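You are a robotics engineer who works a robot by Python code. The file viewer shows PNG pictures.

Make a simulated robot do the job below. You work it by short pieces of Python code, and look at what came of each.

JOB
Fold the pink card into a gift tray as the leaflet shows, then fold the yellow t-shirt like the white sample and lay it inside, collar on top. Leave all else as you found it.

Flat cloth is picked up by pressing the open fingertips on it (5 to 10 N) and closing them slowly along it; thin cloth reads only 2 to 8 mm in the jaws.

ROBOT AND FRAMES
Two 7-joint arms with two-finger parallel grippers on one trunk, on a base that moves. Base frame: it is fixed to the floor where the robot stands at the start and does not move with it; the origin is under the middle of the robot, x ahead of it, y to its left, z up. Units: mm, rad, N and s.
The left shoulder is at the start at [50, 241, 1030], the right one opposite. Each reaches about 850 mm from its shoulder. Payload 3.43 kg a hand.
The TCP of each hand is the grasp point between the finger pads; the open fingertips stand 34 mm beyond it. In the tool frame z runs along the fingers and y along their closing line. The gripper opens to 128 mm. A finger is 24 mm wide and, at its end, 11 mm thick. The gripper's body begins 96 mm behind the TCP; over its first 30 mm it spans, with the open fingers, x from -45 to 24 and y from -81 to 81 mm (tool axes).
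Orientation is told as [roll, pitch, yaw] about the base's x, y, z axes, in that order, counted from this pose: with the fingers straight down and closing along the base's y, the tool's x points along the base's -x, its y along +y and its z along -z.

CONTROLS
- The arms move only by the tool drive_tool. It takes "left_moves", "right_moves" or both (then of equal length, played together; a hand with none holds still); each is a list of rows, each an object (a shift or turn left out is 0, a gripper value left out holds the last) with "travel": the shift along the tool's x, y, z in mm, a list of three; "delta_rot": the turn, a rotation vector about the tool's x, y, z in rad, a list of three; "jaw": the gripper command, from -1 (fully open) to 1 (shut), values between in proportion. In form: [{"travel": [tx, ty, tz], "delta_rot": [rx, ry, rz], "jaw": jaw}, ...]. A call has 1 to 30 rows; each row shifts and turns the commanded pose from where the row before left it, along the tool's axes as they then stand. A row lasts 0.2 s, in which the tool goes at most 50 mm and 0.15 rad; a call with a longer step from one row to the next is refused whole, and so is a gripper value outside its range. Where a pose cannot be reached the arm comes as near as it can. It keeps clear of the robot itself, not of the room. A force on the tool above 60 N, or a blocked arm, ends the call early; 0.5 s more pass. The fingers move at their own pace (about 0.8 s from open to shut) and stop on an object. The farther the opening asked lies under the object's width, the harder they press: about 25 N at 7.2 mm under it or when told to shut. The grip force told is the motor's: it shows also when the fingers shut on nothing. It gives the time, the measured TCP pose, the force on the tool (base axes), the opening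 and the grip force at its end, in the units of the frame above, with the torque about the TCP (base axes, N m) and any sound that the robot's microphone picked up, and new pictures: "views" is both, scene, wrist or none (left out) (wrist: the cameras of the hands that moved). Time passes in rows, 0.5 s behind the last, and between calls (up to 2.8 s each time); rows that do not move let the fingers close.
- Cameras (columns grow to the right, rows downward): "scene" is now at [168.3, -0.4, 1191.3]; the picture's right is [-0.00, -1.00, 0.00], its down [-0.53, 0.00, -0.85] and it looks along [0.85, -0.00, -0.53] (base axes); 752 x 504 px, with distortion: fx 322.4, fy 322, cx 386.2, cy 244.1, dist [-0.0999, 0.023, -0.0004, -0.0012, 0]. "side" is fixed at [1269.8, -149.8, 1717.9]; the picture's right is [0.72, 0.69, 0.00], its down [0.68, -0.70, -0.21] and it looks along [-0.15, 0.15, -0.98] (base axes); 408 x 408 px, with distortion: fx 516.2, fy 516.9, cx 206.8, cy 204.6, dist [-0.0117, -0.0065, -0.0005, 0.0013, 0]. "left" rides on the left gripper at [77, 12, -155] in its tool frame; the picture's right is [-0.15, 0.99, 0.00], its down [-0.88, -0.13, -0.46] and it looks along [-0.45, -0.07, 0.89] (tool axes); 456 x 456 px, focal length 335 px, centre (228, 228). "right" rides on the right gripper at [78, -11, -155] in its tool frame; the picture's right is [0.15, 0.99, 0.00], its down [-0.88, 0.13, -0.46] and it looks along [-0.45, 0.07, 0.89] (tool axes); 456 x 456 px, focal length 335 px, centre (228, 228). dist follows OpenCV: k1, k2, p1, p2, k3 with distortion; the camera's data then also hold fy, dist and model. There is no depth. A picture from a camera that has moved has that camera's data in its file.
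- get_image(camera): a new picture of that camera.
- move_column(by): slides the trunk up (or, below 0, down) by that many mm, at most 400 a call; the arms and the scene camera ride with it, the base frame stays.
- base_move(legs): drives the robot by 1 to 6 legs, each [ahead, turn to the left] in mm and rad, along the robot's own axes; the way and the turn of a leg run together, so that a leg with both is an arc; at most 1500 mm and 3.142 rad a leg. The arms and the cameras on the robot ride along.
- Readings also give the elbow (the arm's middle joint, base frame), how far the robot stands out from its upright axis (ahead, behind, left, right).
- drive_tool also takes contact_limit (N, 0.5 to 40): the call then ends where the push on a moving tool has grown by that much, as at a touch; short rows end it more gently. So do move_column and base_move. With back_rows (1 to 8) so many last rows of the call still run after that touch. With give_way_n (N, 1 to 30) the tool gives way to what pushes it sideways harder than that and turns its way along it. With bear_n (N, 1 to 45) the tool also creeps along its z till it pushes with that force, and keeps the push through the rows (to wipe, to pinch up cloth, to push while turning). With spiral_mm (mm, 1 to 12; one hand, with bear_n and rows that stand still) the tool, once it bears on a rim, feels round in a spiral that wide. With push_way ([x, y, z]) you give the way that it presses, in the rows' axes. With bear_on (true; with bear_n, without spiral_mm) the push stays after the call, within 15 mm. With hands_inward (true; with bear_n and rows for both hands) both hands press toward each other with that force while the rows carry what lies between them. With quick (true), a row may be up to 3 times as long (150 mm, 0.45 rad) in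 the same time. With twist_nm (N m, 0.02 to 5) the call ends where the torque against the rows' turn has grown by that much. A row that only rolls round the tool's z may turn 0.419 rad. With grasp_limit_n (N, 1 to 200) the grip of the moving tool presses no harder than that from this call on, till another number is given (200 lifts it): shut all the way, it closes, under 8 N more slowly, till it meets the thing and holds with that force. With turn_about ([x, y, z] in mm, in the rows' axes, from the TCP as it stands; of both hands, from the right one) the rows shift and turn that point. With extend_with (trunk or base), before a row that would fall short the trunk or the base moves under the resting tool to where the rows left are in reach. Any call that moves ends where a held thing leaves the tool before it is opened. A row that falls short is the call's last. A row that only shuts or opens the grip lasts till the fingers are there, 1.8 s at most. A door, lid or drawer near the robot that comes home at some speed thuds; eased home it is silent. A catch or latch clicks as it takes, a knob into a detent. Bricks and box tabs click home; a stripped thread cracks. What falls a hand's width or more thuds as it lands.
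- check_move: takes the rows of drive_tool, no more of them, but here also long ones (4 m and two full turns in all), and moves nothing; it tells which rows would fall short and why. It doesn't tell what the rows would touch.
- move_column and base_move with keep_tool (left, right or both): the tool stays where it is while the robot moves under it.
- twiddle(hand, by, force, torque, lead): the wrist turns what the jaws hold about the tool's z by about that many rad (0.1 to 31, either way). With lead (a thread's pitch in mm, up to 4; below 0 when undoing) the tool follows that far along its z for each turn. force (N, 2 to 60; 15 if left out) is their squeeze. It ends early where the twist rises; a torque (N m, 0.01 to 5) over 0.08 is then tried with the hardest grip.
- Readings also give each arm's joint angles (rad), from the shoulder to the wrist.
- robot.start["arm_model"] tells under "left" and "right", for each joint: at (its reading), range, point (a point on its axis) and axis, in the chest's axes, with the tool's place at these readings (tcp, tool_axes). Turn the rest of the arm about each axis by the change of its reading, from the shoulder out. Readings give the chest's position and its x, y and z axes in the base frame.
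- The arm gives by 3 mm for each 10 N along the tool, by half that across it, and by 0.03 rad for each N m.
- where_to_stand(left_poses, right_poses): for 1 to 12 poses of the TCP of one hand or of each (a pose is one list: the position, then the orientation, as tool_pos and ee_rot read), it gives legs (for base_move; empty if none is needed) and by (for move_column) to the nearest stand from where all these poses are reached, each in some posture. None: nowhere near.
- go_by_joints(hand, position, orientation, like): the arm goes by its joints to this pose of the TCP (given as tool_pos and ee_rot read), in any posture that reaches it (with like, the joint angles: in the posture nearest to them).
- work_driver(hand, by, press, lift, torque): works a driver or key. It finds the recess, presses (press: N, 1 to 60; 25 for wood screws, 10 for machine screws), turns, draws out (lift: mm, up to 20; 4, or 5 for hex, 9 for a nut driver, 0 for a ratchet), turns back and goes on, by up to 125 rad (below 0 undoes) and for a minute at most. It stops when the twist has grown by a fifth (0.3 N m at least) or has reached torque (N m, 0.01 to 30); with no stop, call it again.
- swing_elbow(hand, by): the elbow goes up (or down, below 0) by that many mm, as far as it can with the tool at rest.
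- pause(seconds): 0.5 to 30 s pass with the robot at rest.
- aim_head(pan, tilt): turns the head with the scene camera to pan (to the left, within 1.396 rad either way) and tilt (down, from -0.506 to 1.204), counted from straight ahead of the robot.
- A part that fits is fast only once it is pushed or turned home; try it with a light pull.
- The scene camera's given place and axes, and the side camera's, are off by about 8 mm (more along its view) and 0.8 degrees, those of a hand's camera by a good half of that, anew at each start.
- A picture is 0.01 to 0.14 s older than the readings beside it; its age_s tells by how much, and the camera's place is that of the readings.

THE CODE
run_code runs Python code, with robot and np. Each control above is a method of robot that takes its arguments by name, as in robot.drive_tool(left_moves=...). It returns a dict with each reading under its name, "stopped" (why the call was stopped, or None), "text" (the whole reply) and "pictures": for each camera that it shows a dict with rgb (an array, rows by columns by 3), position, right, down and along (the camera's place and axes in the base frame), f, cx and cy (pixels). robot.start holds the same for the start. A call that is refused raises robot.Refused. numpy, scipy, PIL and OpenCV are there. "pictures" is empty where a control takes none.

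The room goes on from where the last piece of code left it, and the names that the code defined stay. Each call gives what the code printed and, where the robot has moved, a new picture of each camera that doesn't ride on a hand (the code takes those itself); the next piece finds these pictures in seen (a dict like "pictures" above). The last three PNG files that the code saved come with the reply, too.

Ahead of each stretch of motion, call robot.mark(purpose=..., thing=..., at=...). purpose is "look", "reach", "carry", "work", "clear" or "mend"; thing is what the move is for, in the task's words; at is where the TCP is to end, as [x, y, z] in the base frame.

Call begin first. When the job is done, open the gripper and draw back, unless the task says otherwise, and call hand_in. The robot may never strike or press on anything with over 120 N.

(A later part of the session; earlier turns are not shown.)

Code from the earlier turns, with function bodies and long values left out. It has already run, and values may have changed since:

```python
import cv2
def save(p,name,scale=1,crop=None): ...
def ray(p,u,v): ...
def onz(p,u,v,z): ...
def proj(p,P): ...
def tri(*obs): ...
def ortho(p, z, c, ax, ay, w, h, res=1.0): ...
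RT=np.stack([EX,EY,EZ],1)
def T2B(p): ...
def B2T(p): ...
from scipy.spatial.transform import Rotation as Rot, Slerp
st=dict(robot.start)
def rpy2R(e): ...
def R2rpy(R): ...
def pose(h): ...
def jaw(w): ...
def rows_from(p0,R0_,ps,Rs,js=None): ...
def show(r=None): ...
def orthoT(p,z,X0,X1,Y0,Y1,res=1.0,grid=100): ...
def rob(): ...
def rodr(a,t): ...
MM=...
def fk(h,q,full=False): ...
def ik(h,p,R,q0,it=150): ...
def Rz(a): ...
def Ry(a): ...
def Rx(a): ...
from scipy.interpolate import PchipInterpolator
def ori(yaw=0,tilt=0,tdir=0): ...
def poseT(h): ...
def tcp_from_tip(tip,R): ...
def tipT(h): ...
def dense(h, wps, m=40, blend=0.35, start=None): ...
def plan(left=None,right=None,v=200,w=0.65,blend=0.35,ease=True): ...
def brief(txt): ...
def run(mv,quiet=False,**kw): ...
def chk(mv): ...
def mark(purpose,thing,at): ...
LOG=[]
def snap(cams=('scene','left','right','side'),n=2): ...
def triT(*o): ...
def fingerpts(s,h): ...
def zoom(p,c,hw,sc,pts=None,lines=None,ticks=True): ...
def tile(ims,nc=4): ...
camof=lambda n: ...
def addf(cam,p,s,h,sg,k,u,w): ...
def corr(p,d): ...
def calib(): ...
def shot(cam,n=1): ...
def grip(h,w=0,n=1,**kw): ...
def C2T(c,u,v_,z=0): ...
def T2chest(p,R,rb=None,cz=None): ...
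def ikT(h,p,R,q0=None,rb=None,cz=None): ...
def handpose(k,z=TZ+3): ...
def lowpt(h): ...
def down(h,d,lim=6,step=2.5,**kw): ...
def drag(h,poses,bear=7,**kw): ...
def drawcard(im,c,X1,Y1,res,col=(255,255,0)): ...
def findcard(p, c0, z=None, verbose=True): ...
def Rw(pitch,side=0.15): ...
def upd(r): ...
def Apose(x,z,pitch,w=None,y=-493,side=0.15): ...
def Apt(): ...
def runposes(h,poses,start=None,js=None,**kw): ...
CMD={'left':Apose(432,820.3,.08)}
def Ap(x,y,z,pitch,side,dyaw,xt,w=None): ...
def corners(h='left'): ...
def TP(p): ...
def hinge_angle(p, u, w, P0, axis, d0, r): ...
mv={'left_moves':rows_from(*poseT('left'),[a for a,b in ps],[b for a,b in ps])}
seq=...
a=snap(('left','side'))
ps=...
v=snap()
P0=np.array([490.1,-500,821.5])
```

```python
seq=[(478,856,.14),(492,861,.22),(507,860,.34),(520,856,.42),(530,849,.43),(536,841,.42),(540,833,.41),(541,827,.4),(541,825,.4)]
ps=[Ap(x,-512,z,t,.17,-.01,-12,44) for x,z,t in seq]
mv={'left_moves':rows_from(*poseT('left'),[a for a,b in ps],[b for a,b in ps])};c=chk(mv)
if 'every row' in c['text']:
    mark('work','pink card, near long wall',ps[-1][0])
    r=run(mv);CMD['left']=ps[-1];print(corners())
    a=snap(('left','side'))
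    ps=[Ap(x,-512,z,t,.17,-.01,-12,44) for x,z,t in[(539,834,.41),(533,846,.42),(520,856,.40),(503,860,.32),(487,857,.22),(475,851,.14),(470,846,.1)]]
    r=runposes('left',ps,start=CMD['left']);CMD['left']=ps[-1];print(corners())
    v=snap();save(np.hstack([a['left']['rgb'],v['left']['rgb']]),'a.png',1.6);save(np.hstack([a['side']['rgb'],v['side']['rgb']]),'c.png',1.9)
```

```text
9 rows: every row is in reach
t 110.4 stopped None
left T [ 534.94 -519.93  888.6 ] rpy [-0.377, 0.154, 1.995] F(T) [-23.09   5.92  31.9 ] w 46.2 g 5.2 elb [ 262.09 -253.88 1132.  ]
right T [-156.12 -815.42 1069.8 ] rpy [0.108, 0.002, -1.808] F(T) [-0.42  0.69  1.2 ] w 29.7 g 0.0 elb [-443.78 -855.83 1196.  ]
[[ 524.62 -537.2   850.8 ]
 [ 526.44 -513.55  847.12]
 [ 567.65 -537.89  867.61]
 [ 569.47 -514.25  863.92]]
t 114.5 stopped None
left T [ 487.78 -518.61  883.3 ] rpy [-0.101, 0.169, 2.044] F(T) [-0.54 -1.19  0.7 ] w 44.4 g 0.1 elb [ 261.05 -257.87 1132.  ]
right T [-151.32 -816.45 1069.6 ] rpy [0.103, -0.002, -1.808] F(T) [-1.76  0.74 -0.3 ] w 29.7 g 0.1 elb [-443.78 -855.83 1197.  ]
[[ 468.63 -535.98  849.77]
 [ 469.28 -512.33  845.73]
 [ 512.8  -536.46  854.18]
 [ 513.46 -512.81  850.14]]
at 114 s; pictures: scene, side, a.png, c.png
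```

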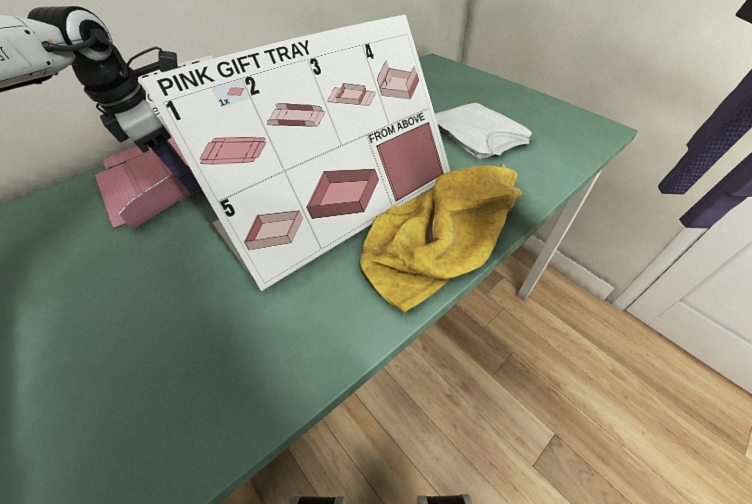

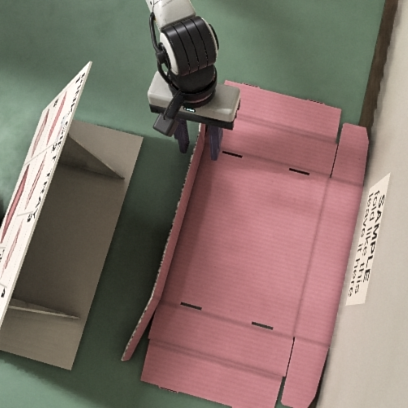

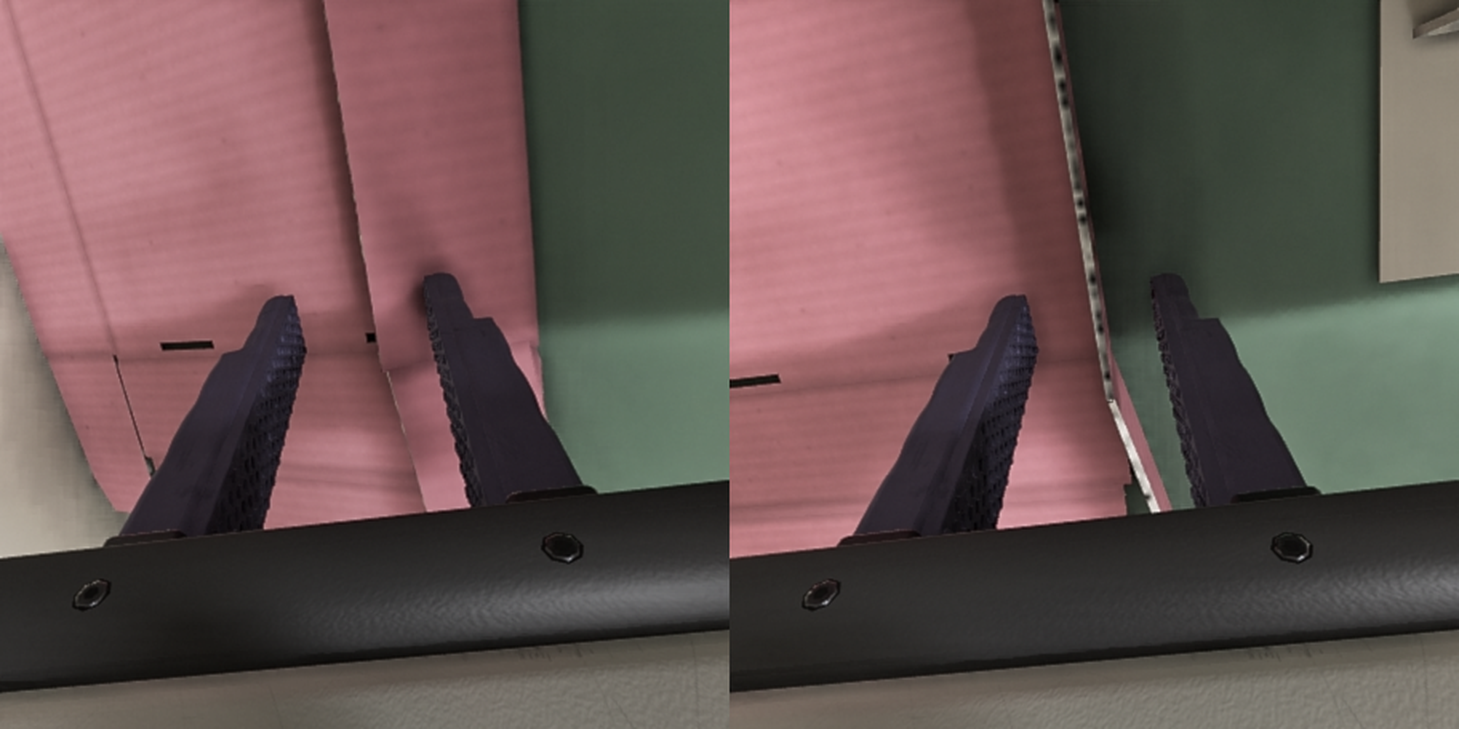

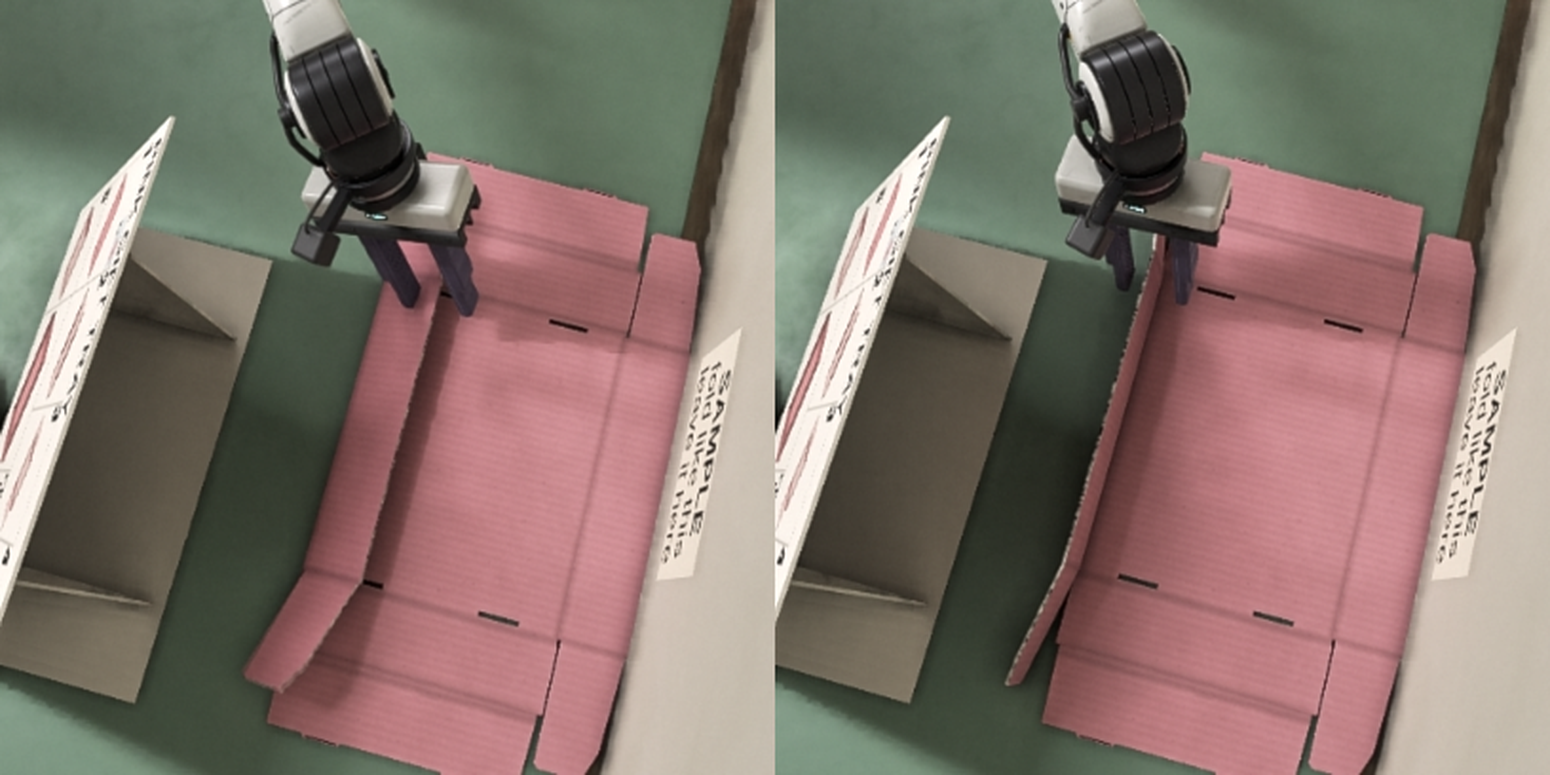

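```python
# card model: u = long axis, v = across. state: c=(X,Y,phi), angles in degrees
def rot(ax,a): return Rot.from_rotvec(np.array(ax,float)*np.radians(a)).as_matrix()
def panels(c,wall={-1:0,1:0},ear={},end={},z0=821.5,tiltR=None):
    out={}
    out['base']=np.array([(146.5,117,0),(-146.5,117,0),(-146.5,-117,0),(146.5,-117,0)],float)
    for sv in(-1,1):
        A=rot([sv,0,0],wall.get(sv,0));o=np.array([0,117.*sv,0])
        out['w%d'%sv]=np.array([o+A@np.array([u,sv*d,0]) for u,d in[(144,0),(144,63),(-144,63),(-144,0)]])
        for su in(-1,1):
            B=rot([0,-su,0],ear.get((su,sv),0));oe=np.array([144.*su,0,0])
            out['e%d%d'%(su,sv)]=np.array([o+A@(oe+B@np.array([su*u,sv*d,0])) for u,d in[(0,3),(109,4),(109,46),(84,58),(0,61.5)]])
    for su in(-1,1):
        a1,a2,a3=end.get(su,(0,0,0));o=np.array([146.5*su,0,0]);acc=0
        for nm,da,l,h0,h1 in(('o',a1,64.5,118,118),('r',a2,9,114,114),('i',a3,58,114,112)):
            acc+=da;d=rot([0,-su,0],acc)@np.array([su*l,0,0])
            out[nm+str(su)]=np.array([o+[0,h0,0],o+d+[0,h1,0],o+d-[0,h1,0],o-[0,h0,0]]);o=o+d
    X,Y,f=c[:3];M=np.array([[-np.sin(f),np.cos(f),0],[np.cos(f),np.sin(f),0],[0,0,1]]).T
    return {k:(M@p.T).T+[X,Y,z0] for k,p in out.items()}
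def over(p,pn,sc=2,crop=None,col=(0,255,255)):
    im=cv2.resize(p['rgb'],None,fx=sc,fy=sc,interpolation=cv2.INTER_CUBIC);T=TP(p)
    for k,P in pn.items():
        Q=np.vstack([np.linspace(a,b,8) for a,b in zip(P,np.roll(P,-1,0))])
        if ((Q-T['position'])@T['along']).min()<10: continue
        cv2.polylines(im,[np.clip((proj(T,Q)+0.5)*sc-0.5,-9999,9999).round().astype(np.int32)],True,col,1)
    if crop: im=im[int(crop[1]*sc):int(crop[3]*sc),int(crop[0]*sc):int(crop[2]*sc)]
    return im
cc=np.array([607,-644,0.0])
pa=panels(cc,{-1:147},{(1,-1):-15,(-1,-1):-25});pv=panels(cc,{-1:84},{(1,-1):-8,(-1,-1):-14})
save(np.hstack([over(a['side'],pa,3,(100,60,300,400)),over(v['side'],pv,3,(100,60,300,400))]),'a.png')
save(np.hstack([over(a['left'],pa,2,(100,0,456,340)),over(v['left'],pv,2,(100,0,456,340))]),'b.png')
save(over(v['scene'],pv,7,(80,130,220,240)),'c.png')
```

```text
at 114 s; pictures: a.png, b.png, c.png
```

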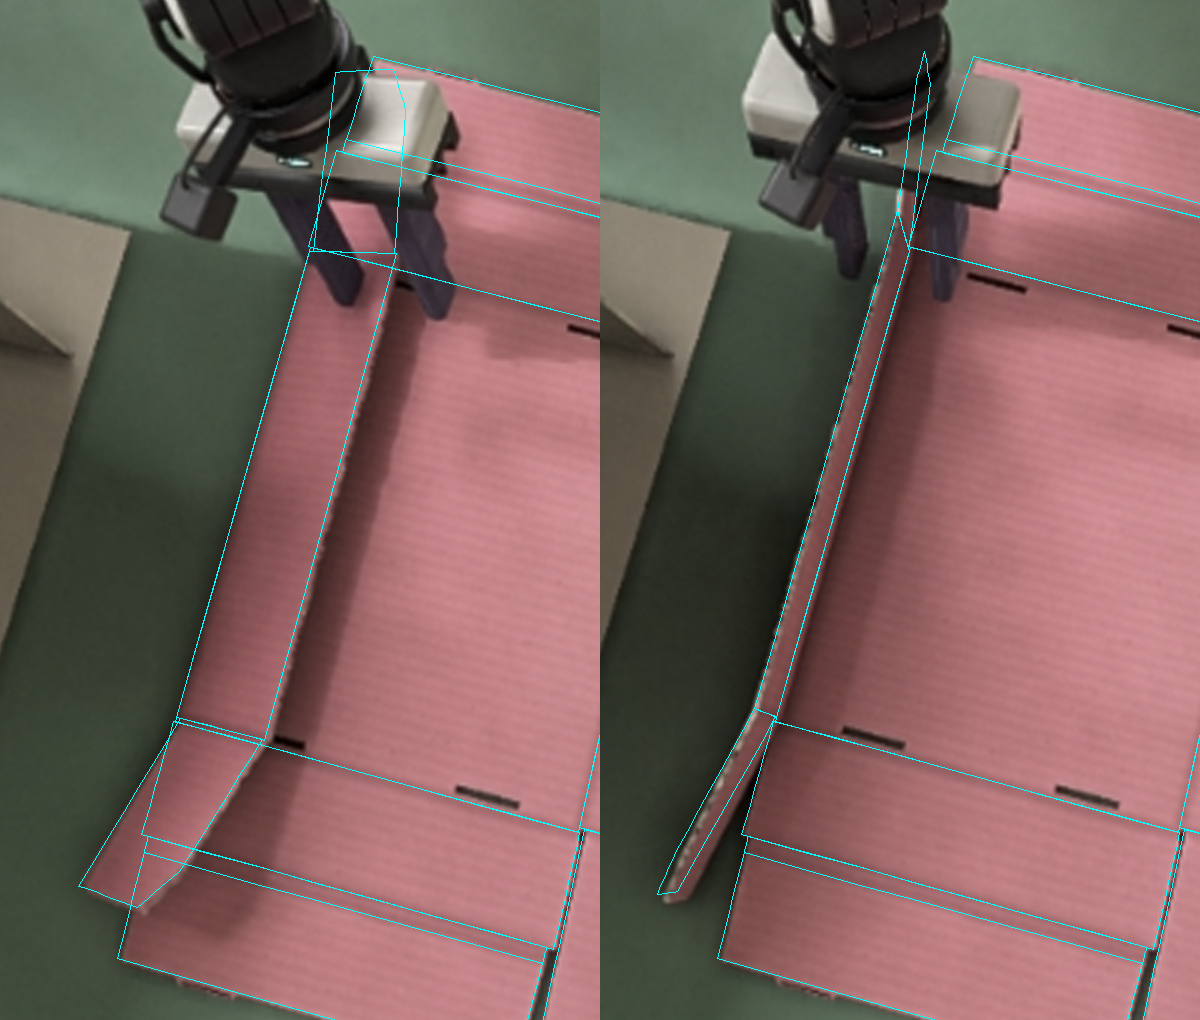

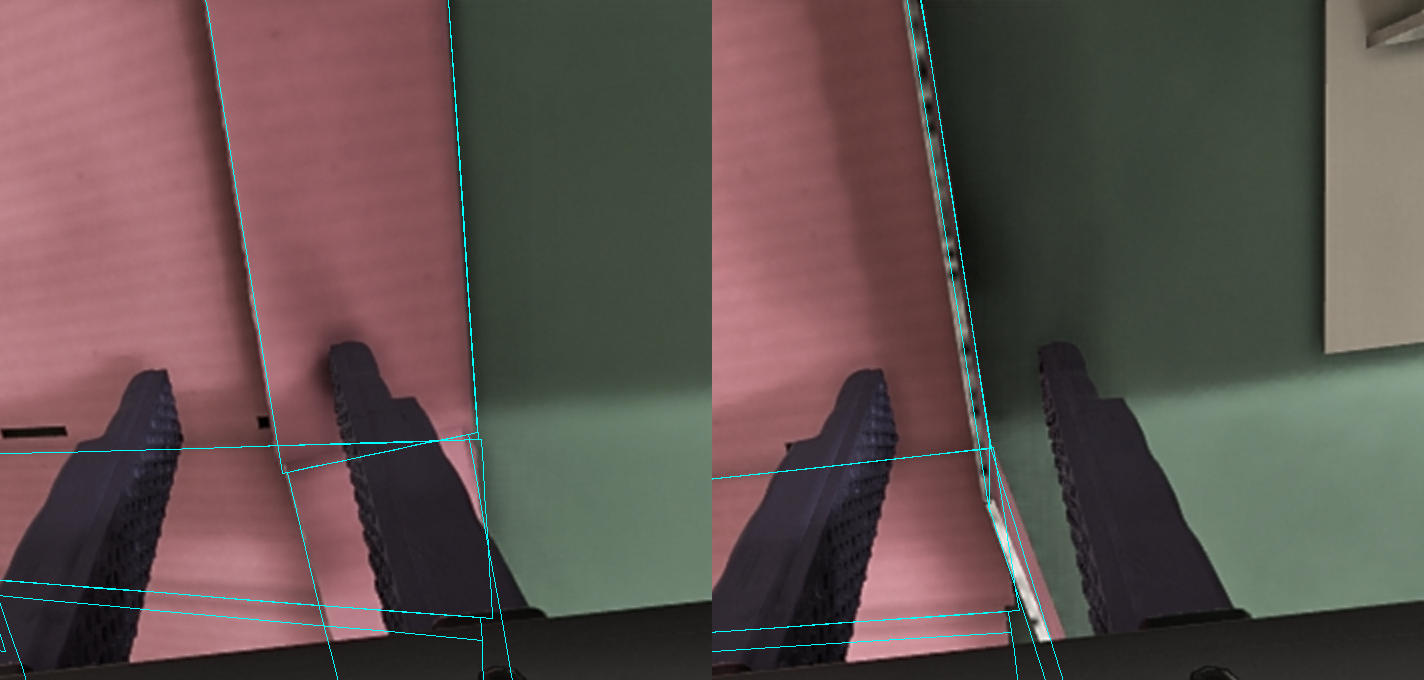

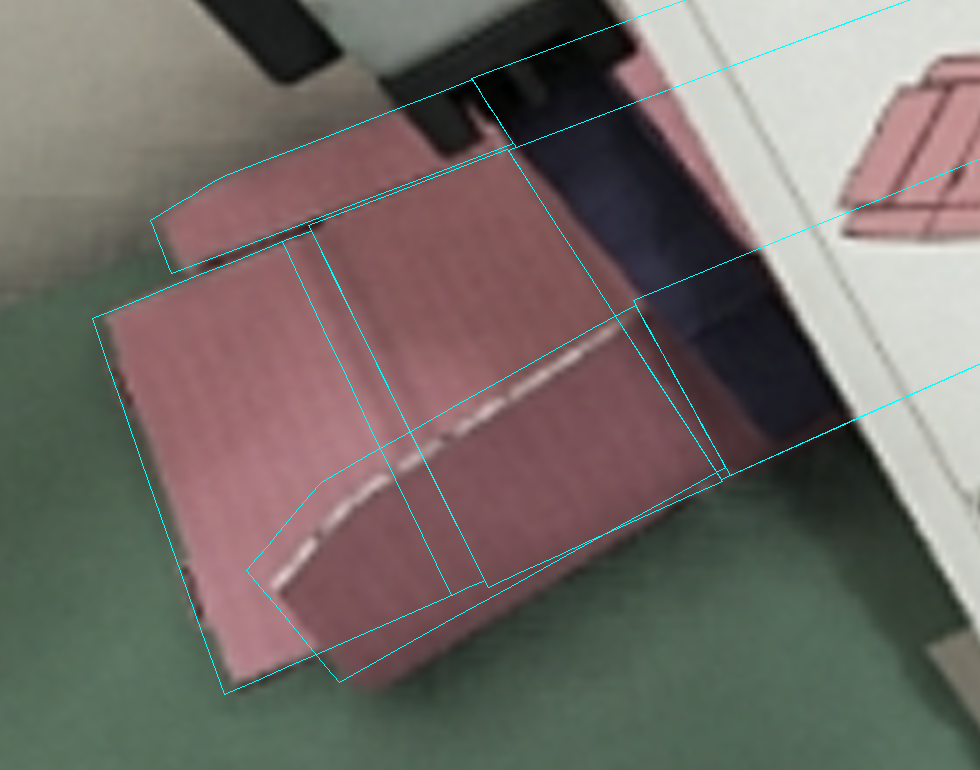

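```python
cc=np.array([607,-645,0.0])
Rg=Rw(0.07,0.0)
tipg=np.array([489.0,-524,841])
pg=tipg-34*Rg[:,2]
mark('reach','pink card, near long wall',pg)
mv=plan(left=[(pg,Rg)],v=60,w=0.4);chk(mv)
key=np.array([[607,-645,0],[585,-590,0],[565,-400,0],[545,-235,-0.03],[460,-190,-0.38],[360,-185,-0.83],[275,-208,-1.25],[225,-235,-np.pi/2]])
Fk=PchipInterpolator(np.arange(8),key)
def carry_pose(c,c0,p0,R0_):
    A=Rz(c[2]-c0[2]);return np.array([c[0],c[1],0])+A@(p0-[c0[0],c0[1],0]),A@R0_
q=st['left_joint angles'];q2=q;rb=rob()
for t in np.arange(0,7.1,0.5):
    k=Fk(t);pn=panels(k,{-1:86},{(1,-1):-12,(-1,-1):-12})
    foot=min(-max(cv2.pointPolygonTest(cv2.convexHull(P[:,:2].astype(np.float32)),(382.,float(y)),True) for y in range(-940,-515,8)) for P in pn.values())
    foot2=min(-max(cv2.pointPolygonTest(cv2.convexHull(P[:,:2].astype(np.float32)),(float(x),-516.),True) for x in range(189,383,8)) for P in pn.values())
    allp=np.vstack(list(pn.values()))
    p,R_=carry_pose(k,cc,pg,Rg);q,ep,er=ikT('left',p,R_,q);q2,ep2,er2=ikT('left',p,R_,q2,rb=[rb[0],rb[1],0])
    print(t,k,'foot %.0f %.0f'%(foot,foot2),'maxX %.0f maxY %.0f'%(allp[:,0].max(),allp[:,1].max()),p,q,'%.0f %.0f'%(ep,ep2))
```

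```text
4 rows: every row is in reach
0.0 [ 607. -645.    0.] foot 82 105 maxX 787 maxY -367 [ 486.62 -524.    874.92] [ 1.77  0.48 -2.03  0.65 -1.22  1.45 -0.73] 0 144
0.5 [ 595.74 -628.16    0.  ] foot 71 93 maxX 776 maxY -350 [ 475.37 -507.16  874.92] [ 1.82  0.58 -2.05  0.84 -1.24  1.42 -0.65] 0 127
1.0 [ 585. -590.    0.] foot 60 83 maxX 765 maxY -312 [ 464.62 -469.    874.92] [ 1.89  0.73 -2.08  1.07 -1.28  1.39 -0.58] 0 96
1.5 [ 574.88 -506.41    0.  ] foot 50 72 maxX 755 maxY -228 [ 454.5  -385.41  874.92] [ 2.    1.   -2.13  1.34 -1.36  1.4  -0.58] 0 55
2.0 [ 565. -400.    0.] foot 40 63 maxX 745 maxY -122 [ 444.62 -279.    874.92] [ 2.15  1.31 -2.18  1.52 -1.48  1.48 -0.68] 0 20
2.5 [ 556.55 -304.26   -0.01] foot 30 37 maxX 738 maxY -25 [ 437.15 -182.29  874.92] [ 2.28  1.58 -2.17  1.56 -1.62  1.62 -0.87] 0 1
3.0 [ 545.   -235.     -0.03] foot 37 37 maxX 729 maxY 46 [ 428.31 -110.44  874.92] [ 2.35  1.76 -2.1   1.55 -1.75  1.75 -1.07] 0 8
3.5 [ 509.94 -204.79   -0.16] foot 50 50 maxX 720 maxY 88 [410.75 -65.89 874.92] [ 2.36  1.88 -2.    1.56 -1.83  1.83 -1.32] 0 17
4.0 [ 460.   -190.     -0.38] foot 54 54 maxX 707 maxY 110 [393.09 -32.98 874.92] [ 2.35  1.97 -1.9   1.57 -1.87  1.89 -1.63] 0 23
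4.5 [ 410.   -186.38   -0.6 ] foot 35 35 maxX 687 maxY 106 [378.95 -18.54 874.92] [ 2.32  2.02 -1.84  1.58 -1.87  1.92 -1.89] 0 29
5.0 [ 360.   -185.     -0.83] foot 83 40 maxX 657 maxY 90 [368.05 -14.51 874.92] [ 2.3   2.04 -1.81  1.6  -1.86  1.94 -2.13] 0 33
5.5 [ 313.88 -193.39   -1.05] foot 134 56 maxX 614 maxY 55 [358.75 -28.72 874.92] [ 2.29  2.05 -1.81  1.66 -1.82  1.94 -2.29] 0 39
6.0 [ 275.   -208.     -1.25] foot 146 88 maxX 574 maxY 7 [351.87 -55.61 874.92] [ 2.29  2.04 -1.84  1.73 -1.78  1.94 -2.4 ] 0 44
6.5 [ 246.19 -220.98   -1.42] foot 132 103 maxX 538 maxY -43 [348.   -83.99 874.92] [ 2.29  2.02 -1.88  1.78 -1.74  1.93 -2.47] 0 48
7.0 [ 225.   -235.     -1.57] foot 102 101 maxX 503 maxY -92 [ 346.   -114.62  874.92] [ 2.29  1.97 -1.93  1.83 -1.69  1.9  -2.52] 0 53
at 114 s; pictures: scene, side
```

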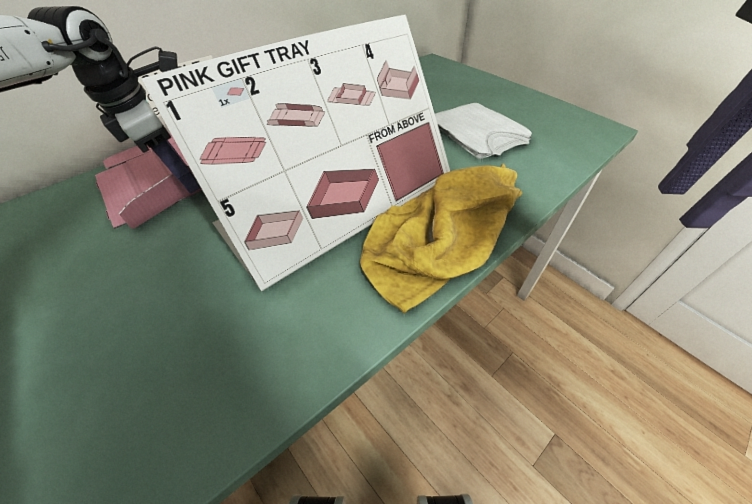

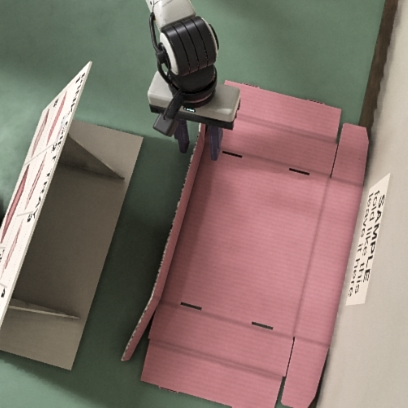

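```python
def ikbest(h,p,R_,rb=None,cz=None,n=6):
    best=None;rng=np.random.default_rng(0)
    for i in range(n):
        q0=MM[h]['at']+(rng.normal(size=7)*0.35 if i else 0)
        q0[6]=np.clip(q0[6]+[0,0,1.5,3,4.3,1][i%6],-2.9,2.9)
        q,ep,er=ikT(h,p,R_,q0,rb,cz)
        if best is None or ep+300*er<best[1]+300*best[2]-0.5:best=(q,round(ep,1),round(er,3))
        if ep<1 and er<.005:break
    return best
for rbb in([-235,-370,0],[-250,-356,0],[-235,-370,-0.15]):
    print(rbb)
    for nm,h,tip,R_ in[('Lpinch','left',[346,-116,841],Rz(-np.pi/2)@Rg),('Ltilt','left',[346,-108,841],ori(0,.5,-np.pi/2)),('Rwall','right',[346,-400,835],ori(0,.8,np.pi/2)),('Rover','right',[346,-305,850],ori(0,.3,np.pi/2)),('Lpinch0','left',[55,-105,841],Rg),('Lend','left',[175,70,810],ori(0,.5,-np.pi/2)),('Lroll','left',[175,-100,880],ori(0,.25,-np.pi/2)),('Rhold','right',[175,-290,823],ori(-np.pi/2)),('Rend','right',[175,-480,821],ori(0,.05,np.pi/2)),('Lhold','left',[175,-170,823],ori(np.pi/2))]:
        print('  ',nm,ikbest(h,tcp_from_tip(tip,R_),R_,rbb))
```

```text
[-235, -370, 0]
   Lpinch (array([ 1.87,  0.58, -2.03,  1.16, -1.16,  1.38, -2.66]), np.float64(0.1), np.float64(0.0))
   Ltilt (array([ 1.7 ,  0.77, -1.84,  1.02, -0.9 ,  1.37, -2.98]), np.float64(0.1), np.float64(0.0))
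   Rwall (array([ 1.5 ,  0.53, -1.64,  1.15, -0.84,  1.05, -2.77]), np.float64(0.2), np.float64(0.0))
   Rover (array([ 1.72, -0.02, -1.8 ,  0.8 , -1.08,  1.3 , -2.39]), np.float64(0.0), np.float64(0.0))
   Lpinch0 (array([ 2.6 ,  1.14, -2.55,  2.49, -1.39,  1.26, -0.43]), np.float64(4.8), np.float64(0.013))
   Lend (array([ 2.27,  1.35, -2.55,  1.41, -0.86,  1.37,  2.98]), np.float64(1.5), np.float64(0.006))
   Lroll (array([ 2.15,  1.17, -2.06,  1.94, -1.16,  1.38, -2.45]), np.float64(0.0), np.float64(0.0))
   Rhold (array([ 2.11, -0.16, -2.15,  1.45, -0.88,  1.08, -0.3 ]), np.float64(0.0), np.float64(0.0))
   Rend (array([ 1.96,  0.57, -1.99,  1.94, -1.31,  1.23, -1.88]), np.float64(0.0), np.float64(0.0))
   Lhold (array([ 2.27,  0.65, -2.39,  2.  , -1.17,  1.07, -0.55]), np.float64(0.0), np.float64(0.0))
[-250, -356, 0]
   Lpinch (array([ 1.84,  0.51, -2.02,  1.06, -1.14,  1.4 , -2.68]), np.float64(0.1), np.float64(0.0))
   Ltilt (array([ 1.67,  0.7 , -1.79,  0.94, -0.92,  1.39, -2.98]), np.float64(0.1), np.float64(0.001))
   Rwall (array([ 1.5 ,  0.51, -1.63,  1.04, -0.82,  1.11, -2.83]), np.float64(0.0), np.float64(0.0))
   Rover (array([ 1.7 , -0.03, -1.8 ,  0.7 , -1.08,  1.33, -2.46]), np.float64(0.0), np.float64(0.0))
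   Lpinch0 (array([ 2.51,  1.07, -2.46,  2.47, -1.39,  1.23, -0.38]), np.float64(0.0), np.float64(0.0))
   Lend (array([ 2.23,  1.28, -2.55,  1.39, -0.81,  1.33,  2.98]), np.float64(2.0), np.float64(0.008))
   Lroll (array([ 2.12,  1.1 , -2.04,  1.89, -1.15,  1.35, -2.43]), np.float64(0.0), np.float64(0.0))
   Rhold (array([ 2.09, -0.13, -2.15,  1.44, -0.9 ,  1.09, -0.33]), np.float64(0.0), np.float64(0.0))
   Rend (array([ 1.94,  0.6 , -1.99,  1.89, -1.31,  1.24, -1.95]), np.float64(0.0), np.float64(0.0))
   Lhold (array([ 2.24,  0.59, -2.37,  1.94, -1.14,  1.06, -0.56]), np.float64(0.2), np.float64(0.001))
[-235, -370, -0.15]
   Lpinch (array([ 1.96,  0.85, -2.1 ,  1.37, -1.21,  1.37, -2.58]), np.float64(0.0), np.float64(0.0))
   Ltilt (array([ 1.84,  1.04, -2.01,  1.23, -0.88,  1.3 , -2.95]), np.float64(0.0), np.float64(0.0))
   Rwall (array([ 1.48,  0.24, -1.59,  0.86, -0.84,  1.17, -2.86]), np.float64(0.0), np.float64(0.0))
   Rover (array([ 1.62, -0.38, -1.57,  0.31, -1.28,  1.45, -2.61]), np.float64(2.9), np.float64(0.008))
   Lpinch0 (array([ 2.69,  1.5 , -2.55,  2.49, -1.42,  1.6 , -0.46]), np.float64(25.6), np.float64(0.066))
   Lend (array([ 0.61,  1.75, -0.88,  1.52, -0.9 ,  1.37,  2.98]), np.float64(0.1), np.float64(0.0))
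   Lroll (array([ 2.28,  1.45, -2.11,  2.07, -1.24,  1.51, -2.39]), np.float64(0.0), np.float64(0.0))
   Rhold (array([ 2.08, -0.34, -2.11,  1.28, -0.84,  1.13, -0.42]), np.float64(0.0), np.float64(0.0))
   Rend (array([ 1.92,  0.37, -1.95,  1.78, -1.27,  1.23, -1.99]), np.float64(0.0), np.float64(0.0))
   Lhold (array([ 2.36,  0.9 , -2.47,  2.15, -1.28,  1.14, -0.45]), np.float64(0.0), np.float64(0.0))
at 114 s; pictures: none, as the robot has not moved
```

```python
mv=plan(left=[(pg,Rg,14)],v=60,w=0.4)
run(mv,quiet=True)
r=grip('left',0,2,grasp_limit_n=15)
v=snap(('left','side'));save(v['left'],'a.png',1.6)
key=np.array([[607,-645,0],[585,-590,0],[565,-400,0],[545,-235,-0.03],[460,-190,-0.36],[355,-185,-0.78],[262,-206,-1.15],[200,-235,-1.40]])
Fk=PchipInterpolator(np.arange(8),key)
def timed(poses,v=120,w=0.45):
    P=np.array([a for a,b in poses]);RR=Rot.from_matrix(np.array([b for a,b in poses]))
    dt=np.maximum(np.linalg.norm(np.diff(P,axis=0),axis=1)/v,(RR[:-1].inv()*RR[1:]).magnitude()/w)+1e-6
    T=np.r_[0,np.cumsum(dt)];n=int(np.ceil(T[-1]/0.2+1.3));wt=np.ones(n)
    if n>=5:wt[[0,-1]]=0.4;wt[[1,-2]]=0.8
    tt=np.clip(np.cumsum(wt)/wt.sum()*T[-1],0,T[-1])
    return list(zip(np.stack([np.interp(tt,T,P[:,k]) for k in range(3)],1),Slerp(T,RR)(tt).as_matrix()))
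ps=timed([carry_pose(Fk(t),cc,pg+[0,0,0.5],Rg) for t in np.linspace(0,7,141)])
mv={'left_moves':rows_from(pg,Rg,[a for a,b in ps],[b for a,b in ps])};c=chk(mv)
```

```text
t 117.1 stopped None
left T [ 486.63 -524.25  874.9 ] rpy [-0.075, 0.0, 2.07] F(T) [ 0.41 -0.91  1.  ] w 2.4 g 15.2 elb [ 248.89 -319.62 1122.  ]
right T [-151.28 -816.59 1069.3 ] rpy [0.103, -0.002, -1.808] F(T) [-1.81  0.65 -0.2 ] w 29.7 g 0.1 elb [-443.78 -855.83 1197.  ]
left_mean force [0.9, -0.36, 0.99]
right_mean force [-1.89, -0.23, -0.23]
35 rows: every row is in reach
at 117 s; pictures: scene, side, a.png
```

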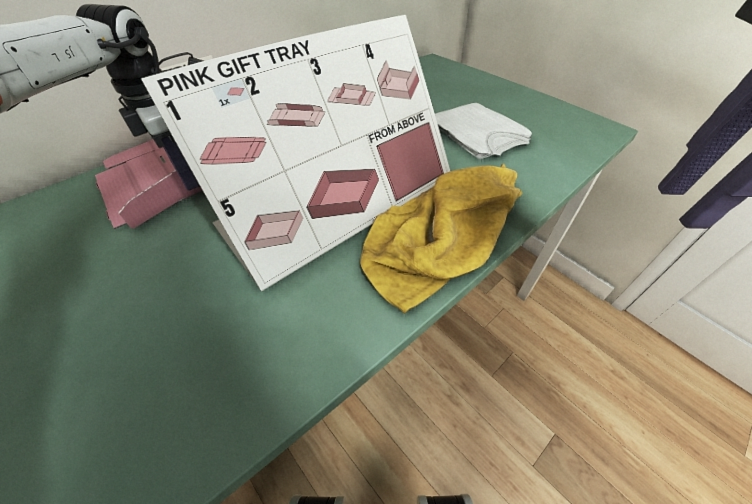

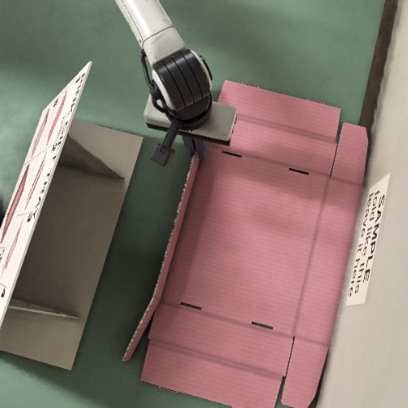

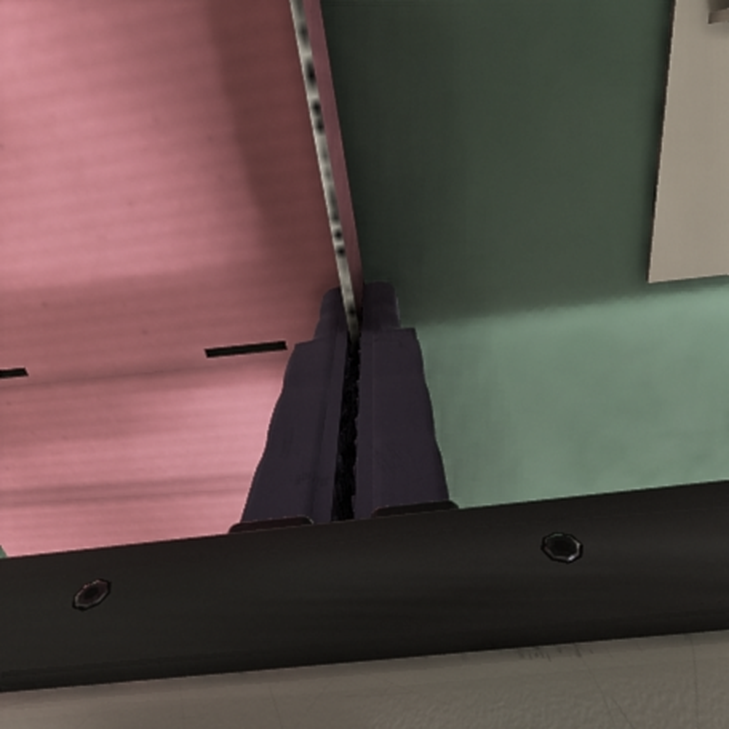

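```python
ps=timed([carry_pose(Fk(t),cc,pg+[0,0,0.5],Rg) for t in np.linspace(0,2.8,57)])
mark('carry','pink card',ps[-1][0])
r=runposes('left',ps,start=(pg,Rg));CMD['left']=ps[-1]
v=snap();pv=panels(Fk(2.8),{-1:86},{(1,-1):-12,(-1,-1):-12})
save(np.hstack([over(v['side'],pv,2,(0,0,408,408))[:800],over(v['left'],pv,2,(0,0,456,400))]),'a.png')
```

```text
t 121.1 stopped None
left T [ 433.27 -131.79  874.9 ] rpy [-0.072, 0.002, 2.053] F(T) [ 1.04 -0.8  -1.1 ] w 2.4 g 15.0 elb [ 158.55   17.16 1063.  ]
right T [-151.24 -816.5  1069.3 ] rpy [0.103, 0.0, -1.808] F(T) [-1.77  0.51 -0.3 ] w 29.7 g 0.0 elb [-443.78 -855.83 1196.  ]
at 121 s; pictures: scene, side, a.png
```

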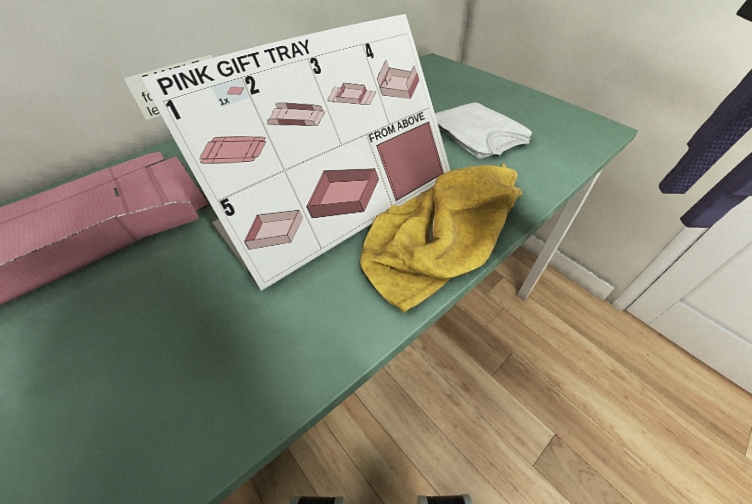

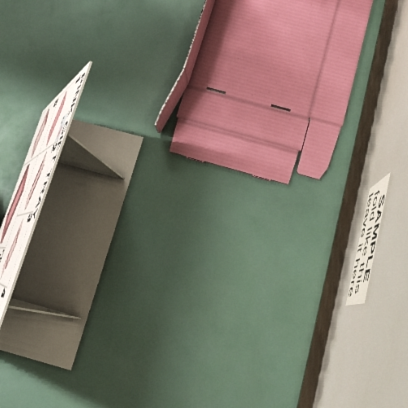

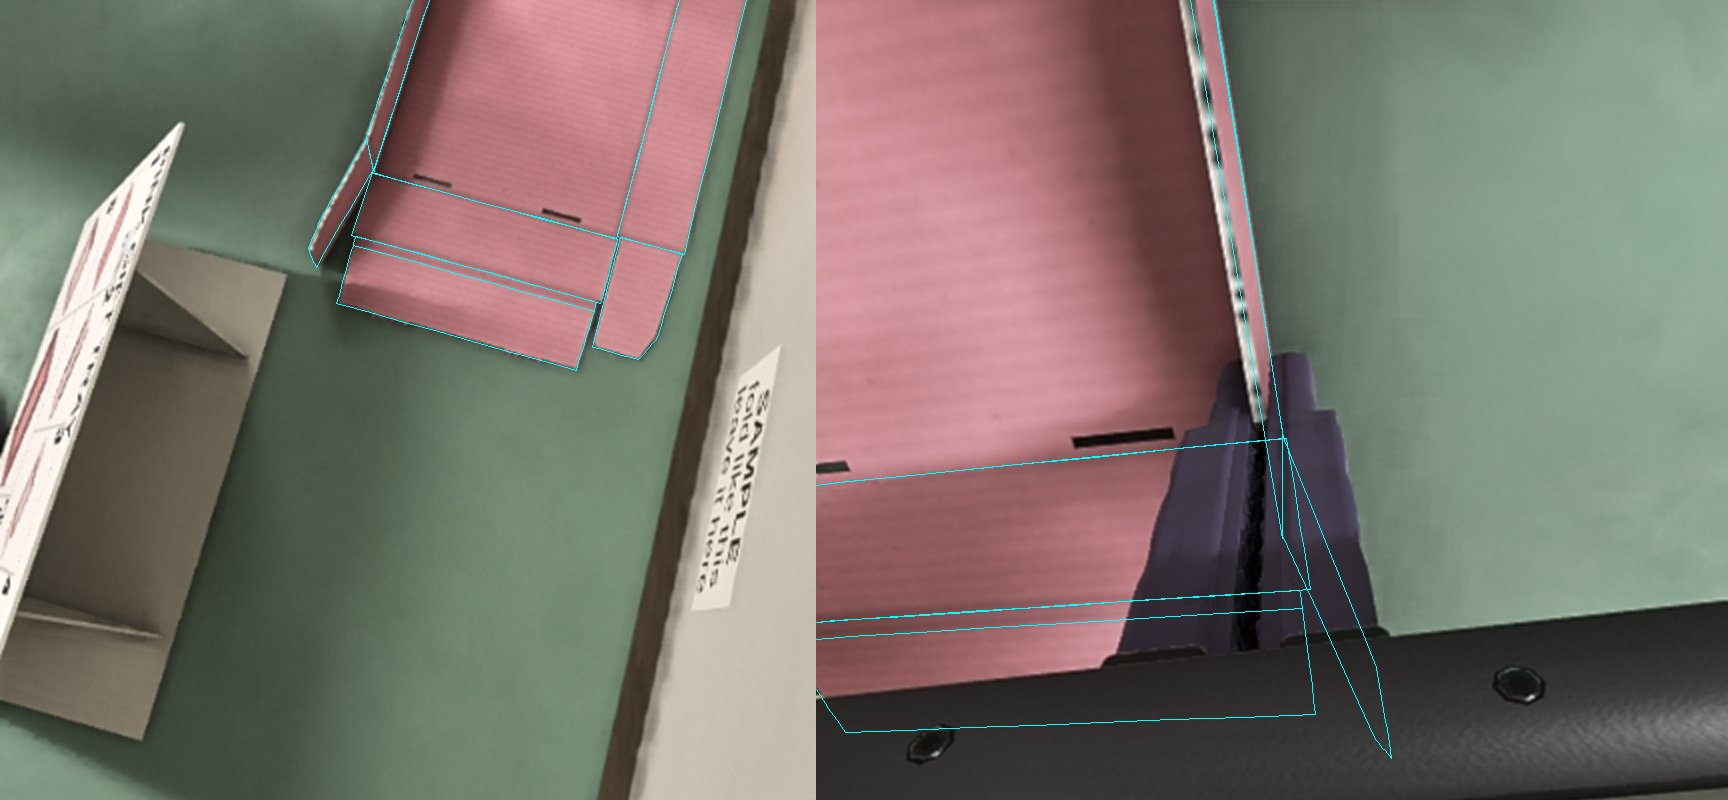

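```python
ps=timed([carry_pose(Fk(t),cc,pg+[0,0,0.5],Rg) for t in np.linspace(2.8,7,85)])
mv={'left_moves':rows_from(*CMD['left'],[a for a,b in ps],[b for a,b in ps])};c=chk(mv)
if 'every row' in c['text']:
    mark('carry','pink card',ps[-1][0])
    r=run(mv);CMD['left']=ps[-1]
    mark('reach','pink card, second long wall',[112,-635,1069])
    r=upd(robot.base_move(legs=[[-20,0],[0,0.73]],keep_tool='left'));brief(r['text']);show();print(rob())
    v=snap();cc=Fk(7);pv=panels(cc,{-1:86},{(1,-1):-12,(-1,-1):-12})
    save(over(v['scene'],pv,2.5,(50,80,600,504)),'a.png');save(over(v['left'],pv,2),'b.png')
```

```text
19 rows: every row is in reach
t 125.3 stopped None
left T [300.04 -95.89 874.9 ] rpy [-0.073, 0.0, 0.67] F(T) [ 2.81 -0.28 -0.3 ] w 2.4 g 15.1 elb [  47.6    76.89 1049.  ]
right T [-151.24 -816.5  1069.2 ] rpy [0.103, -0.002, -1.808] F(T) [-0.68  0.83 -0.7 ] w 29.7 g 0.0 elb [-443.78 -855.83 1196.  ]
t 132.6 stopped None
left T [302.07 -97.8  875.2 ] rpy [-0.073, 0.0, 0.665] F(T) [ 0.69  0.42 -1.8 ] w 2.4 g 15.1 elb [  42.12   75.22 1105.  ]
right T [ 110.96 -631.05 1069.1 ] rpy [0.101, -0.003, -1.082] F(T) [-0.3  -0.75  0.8 ] w 29.7 g 0.0 elb [ -80.32 -854.19 1195.  ]
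[-253.25 -353.62    0.  ]
at 133 s; pictures: scene, side, a.png, b.png
```

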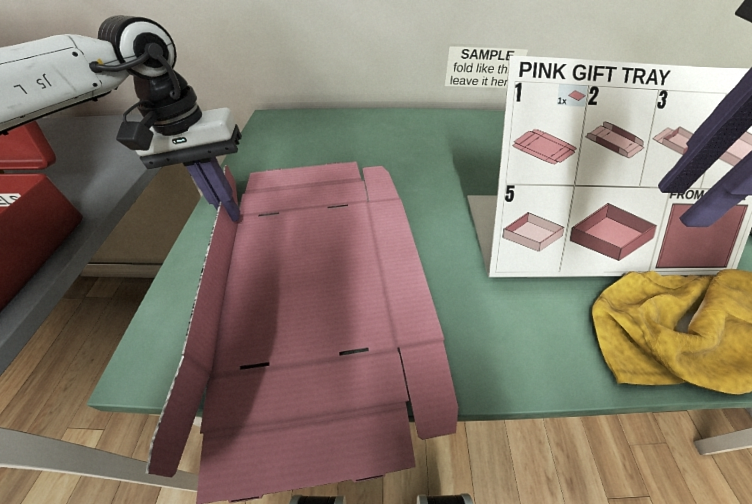

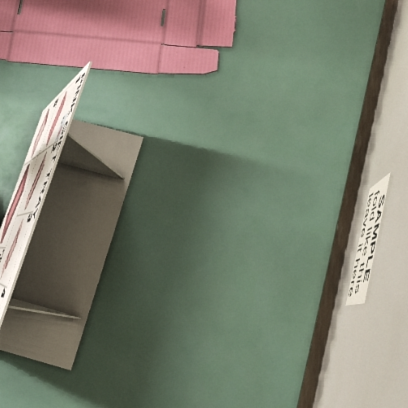

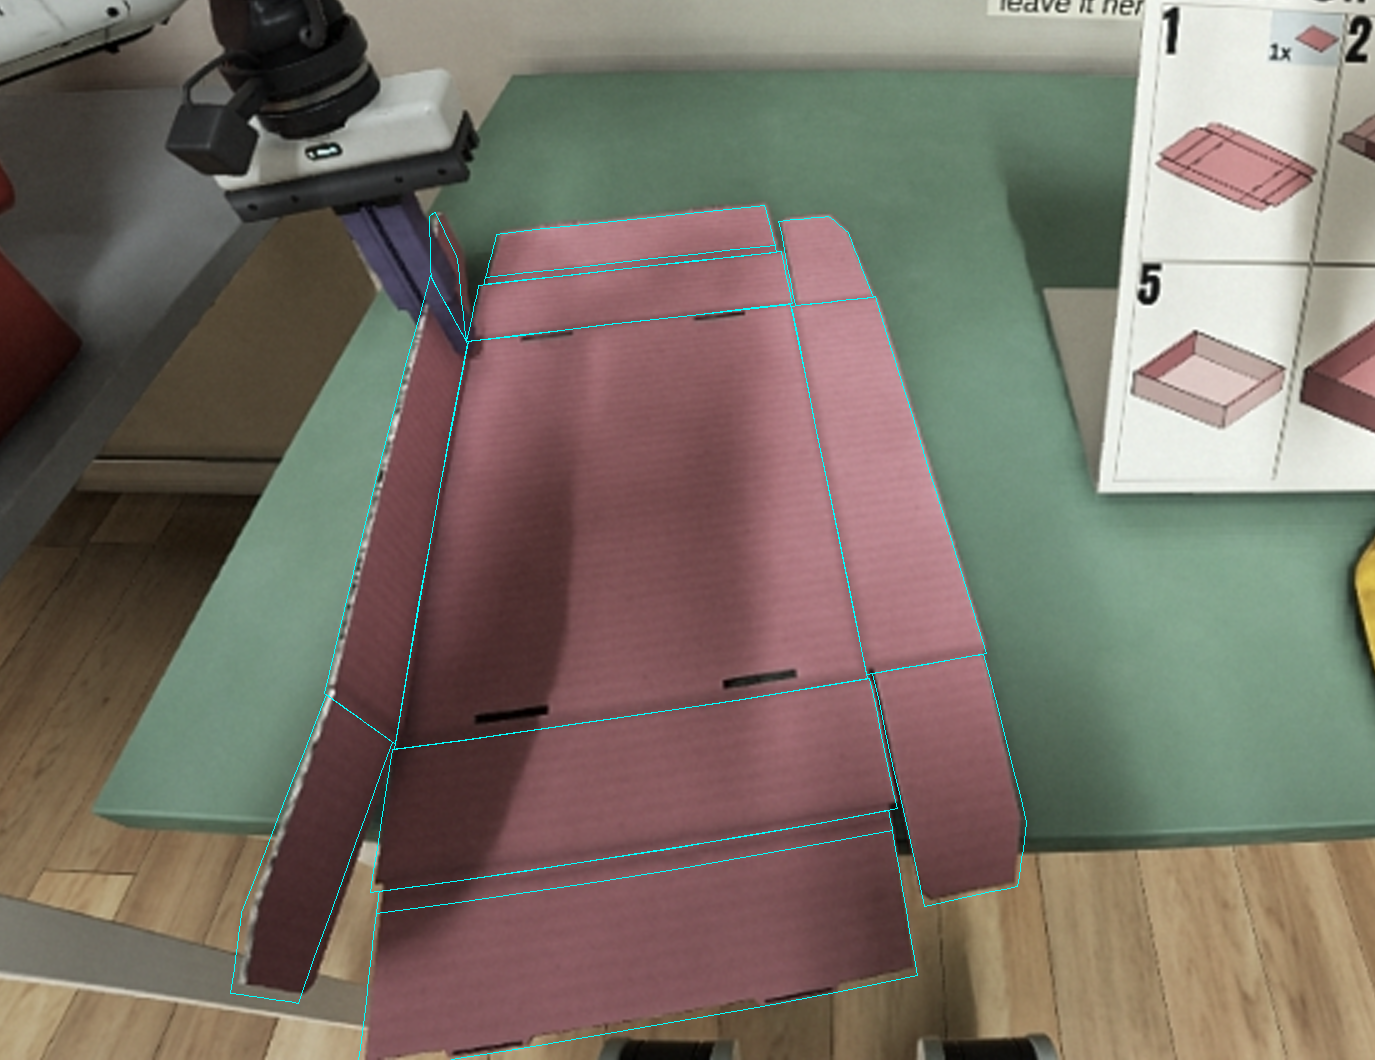

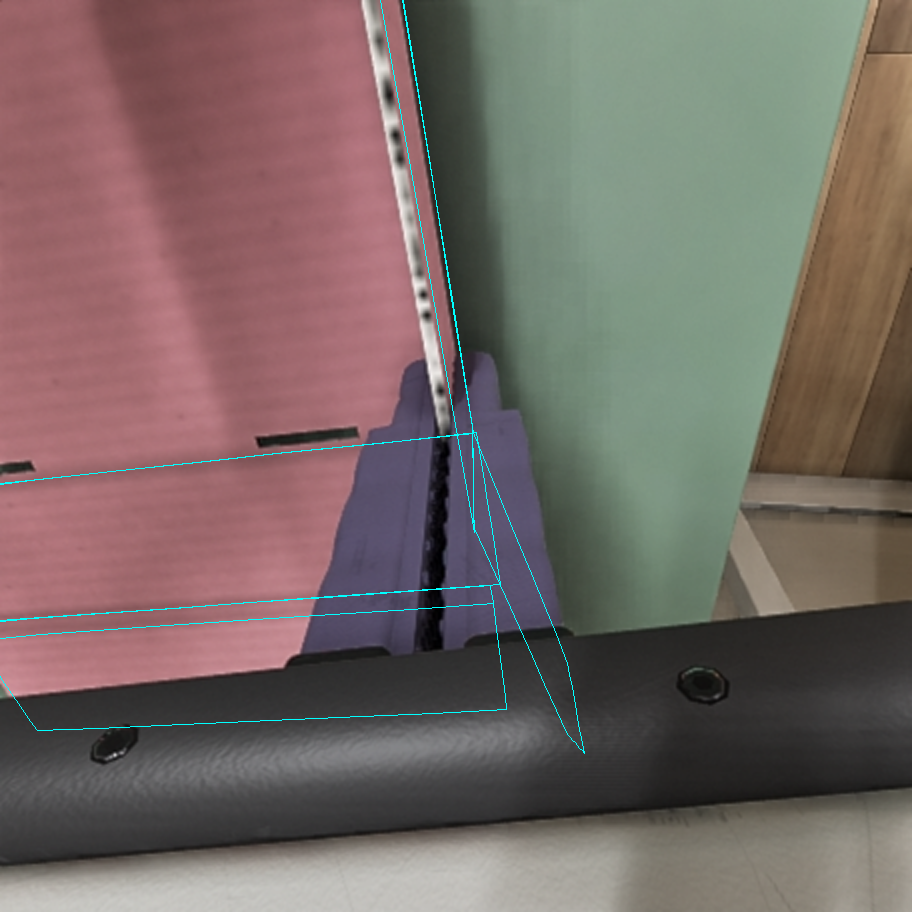

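```python
cc=np.array([202,-237,-1.405])
def mkframe(P,ang):
    A=Rz(ang);o=np.array([P[0],P[1],0.])
    def f(x,y,z,pitch,side,dyaw,xt,w):
        R_=Rz(dyaw)@Rw(pitch,side);p=np.array([x,y,z])-R_@np.array([xt,w/2,34]);return o+A@p,A@R_
    def inv(Q): return (np.atleast_2d(Q)-o)@A
    return f,inv
FW,FWi=mkframe(C2T(cc,121,117),cc[2]+np.pi)
pA,RA=FW(-74,-12,827,.06,0,.05,12,70);print(pA,ikbest('right',pA,RA))
mark('reach','pink card, second long wall',pA)
mv=plan(right=[([200,-440,1010],ori(-2.3,0.1,0.5),70),(pA+[-10,-5,45],RA),(pA,RA)],v=200);c=chk(mv)
if 'every row' in c['text']:
    run(mv);print(FWi(corners('right')))
    v=snap();pv=panels(cc,{-1:86},{(1,-1):-12,(-1,-1):-12});save(over(v['right'],pv,2),'b.png')
```

```text
[ 345.93 -373.87  863.04] (array([ 1.86, -0.13, -2.36,  0.68, -0.67,  1.32,  0.36]), np.float64(0.3), np.float64(0.0))
13 rows: every row is in reach
t 135.7 stopped None
left T [302.07 -97.8  875.  ] rpy [-0.073, 0.0, 0.665] F(T) [ 0.24  0.44 -2.4 ] w 2.4 g 15.2 elb [  42.12   75.22 1105.  ]
right T [ 346.14 -373.56  862.5 ] rpy [-0.061, -0.002, -2.422] F(T) [-0.95 -0.28  1.2 ] w 69.7 g 0.1 elb [ 102.21 -556.25 1121.  ]
[[-73.51 -12.26 826.41]
 [-74.78  11.7  826.46]
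 [ -4.04  -8.6  830.66]
 [ -5.3   15.37 830.71]]
at 136 s; pictures: scene, side, b.png
```

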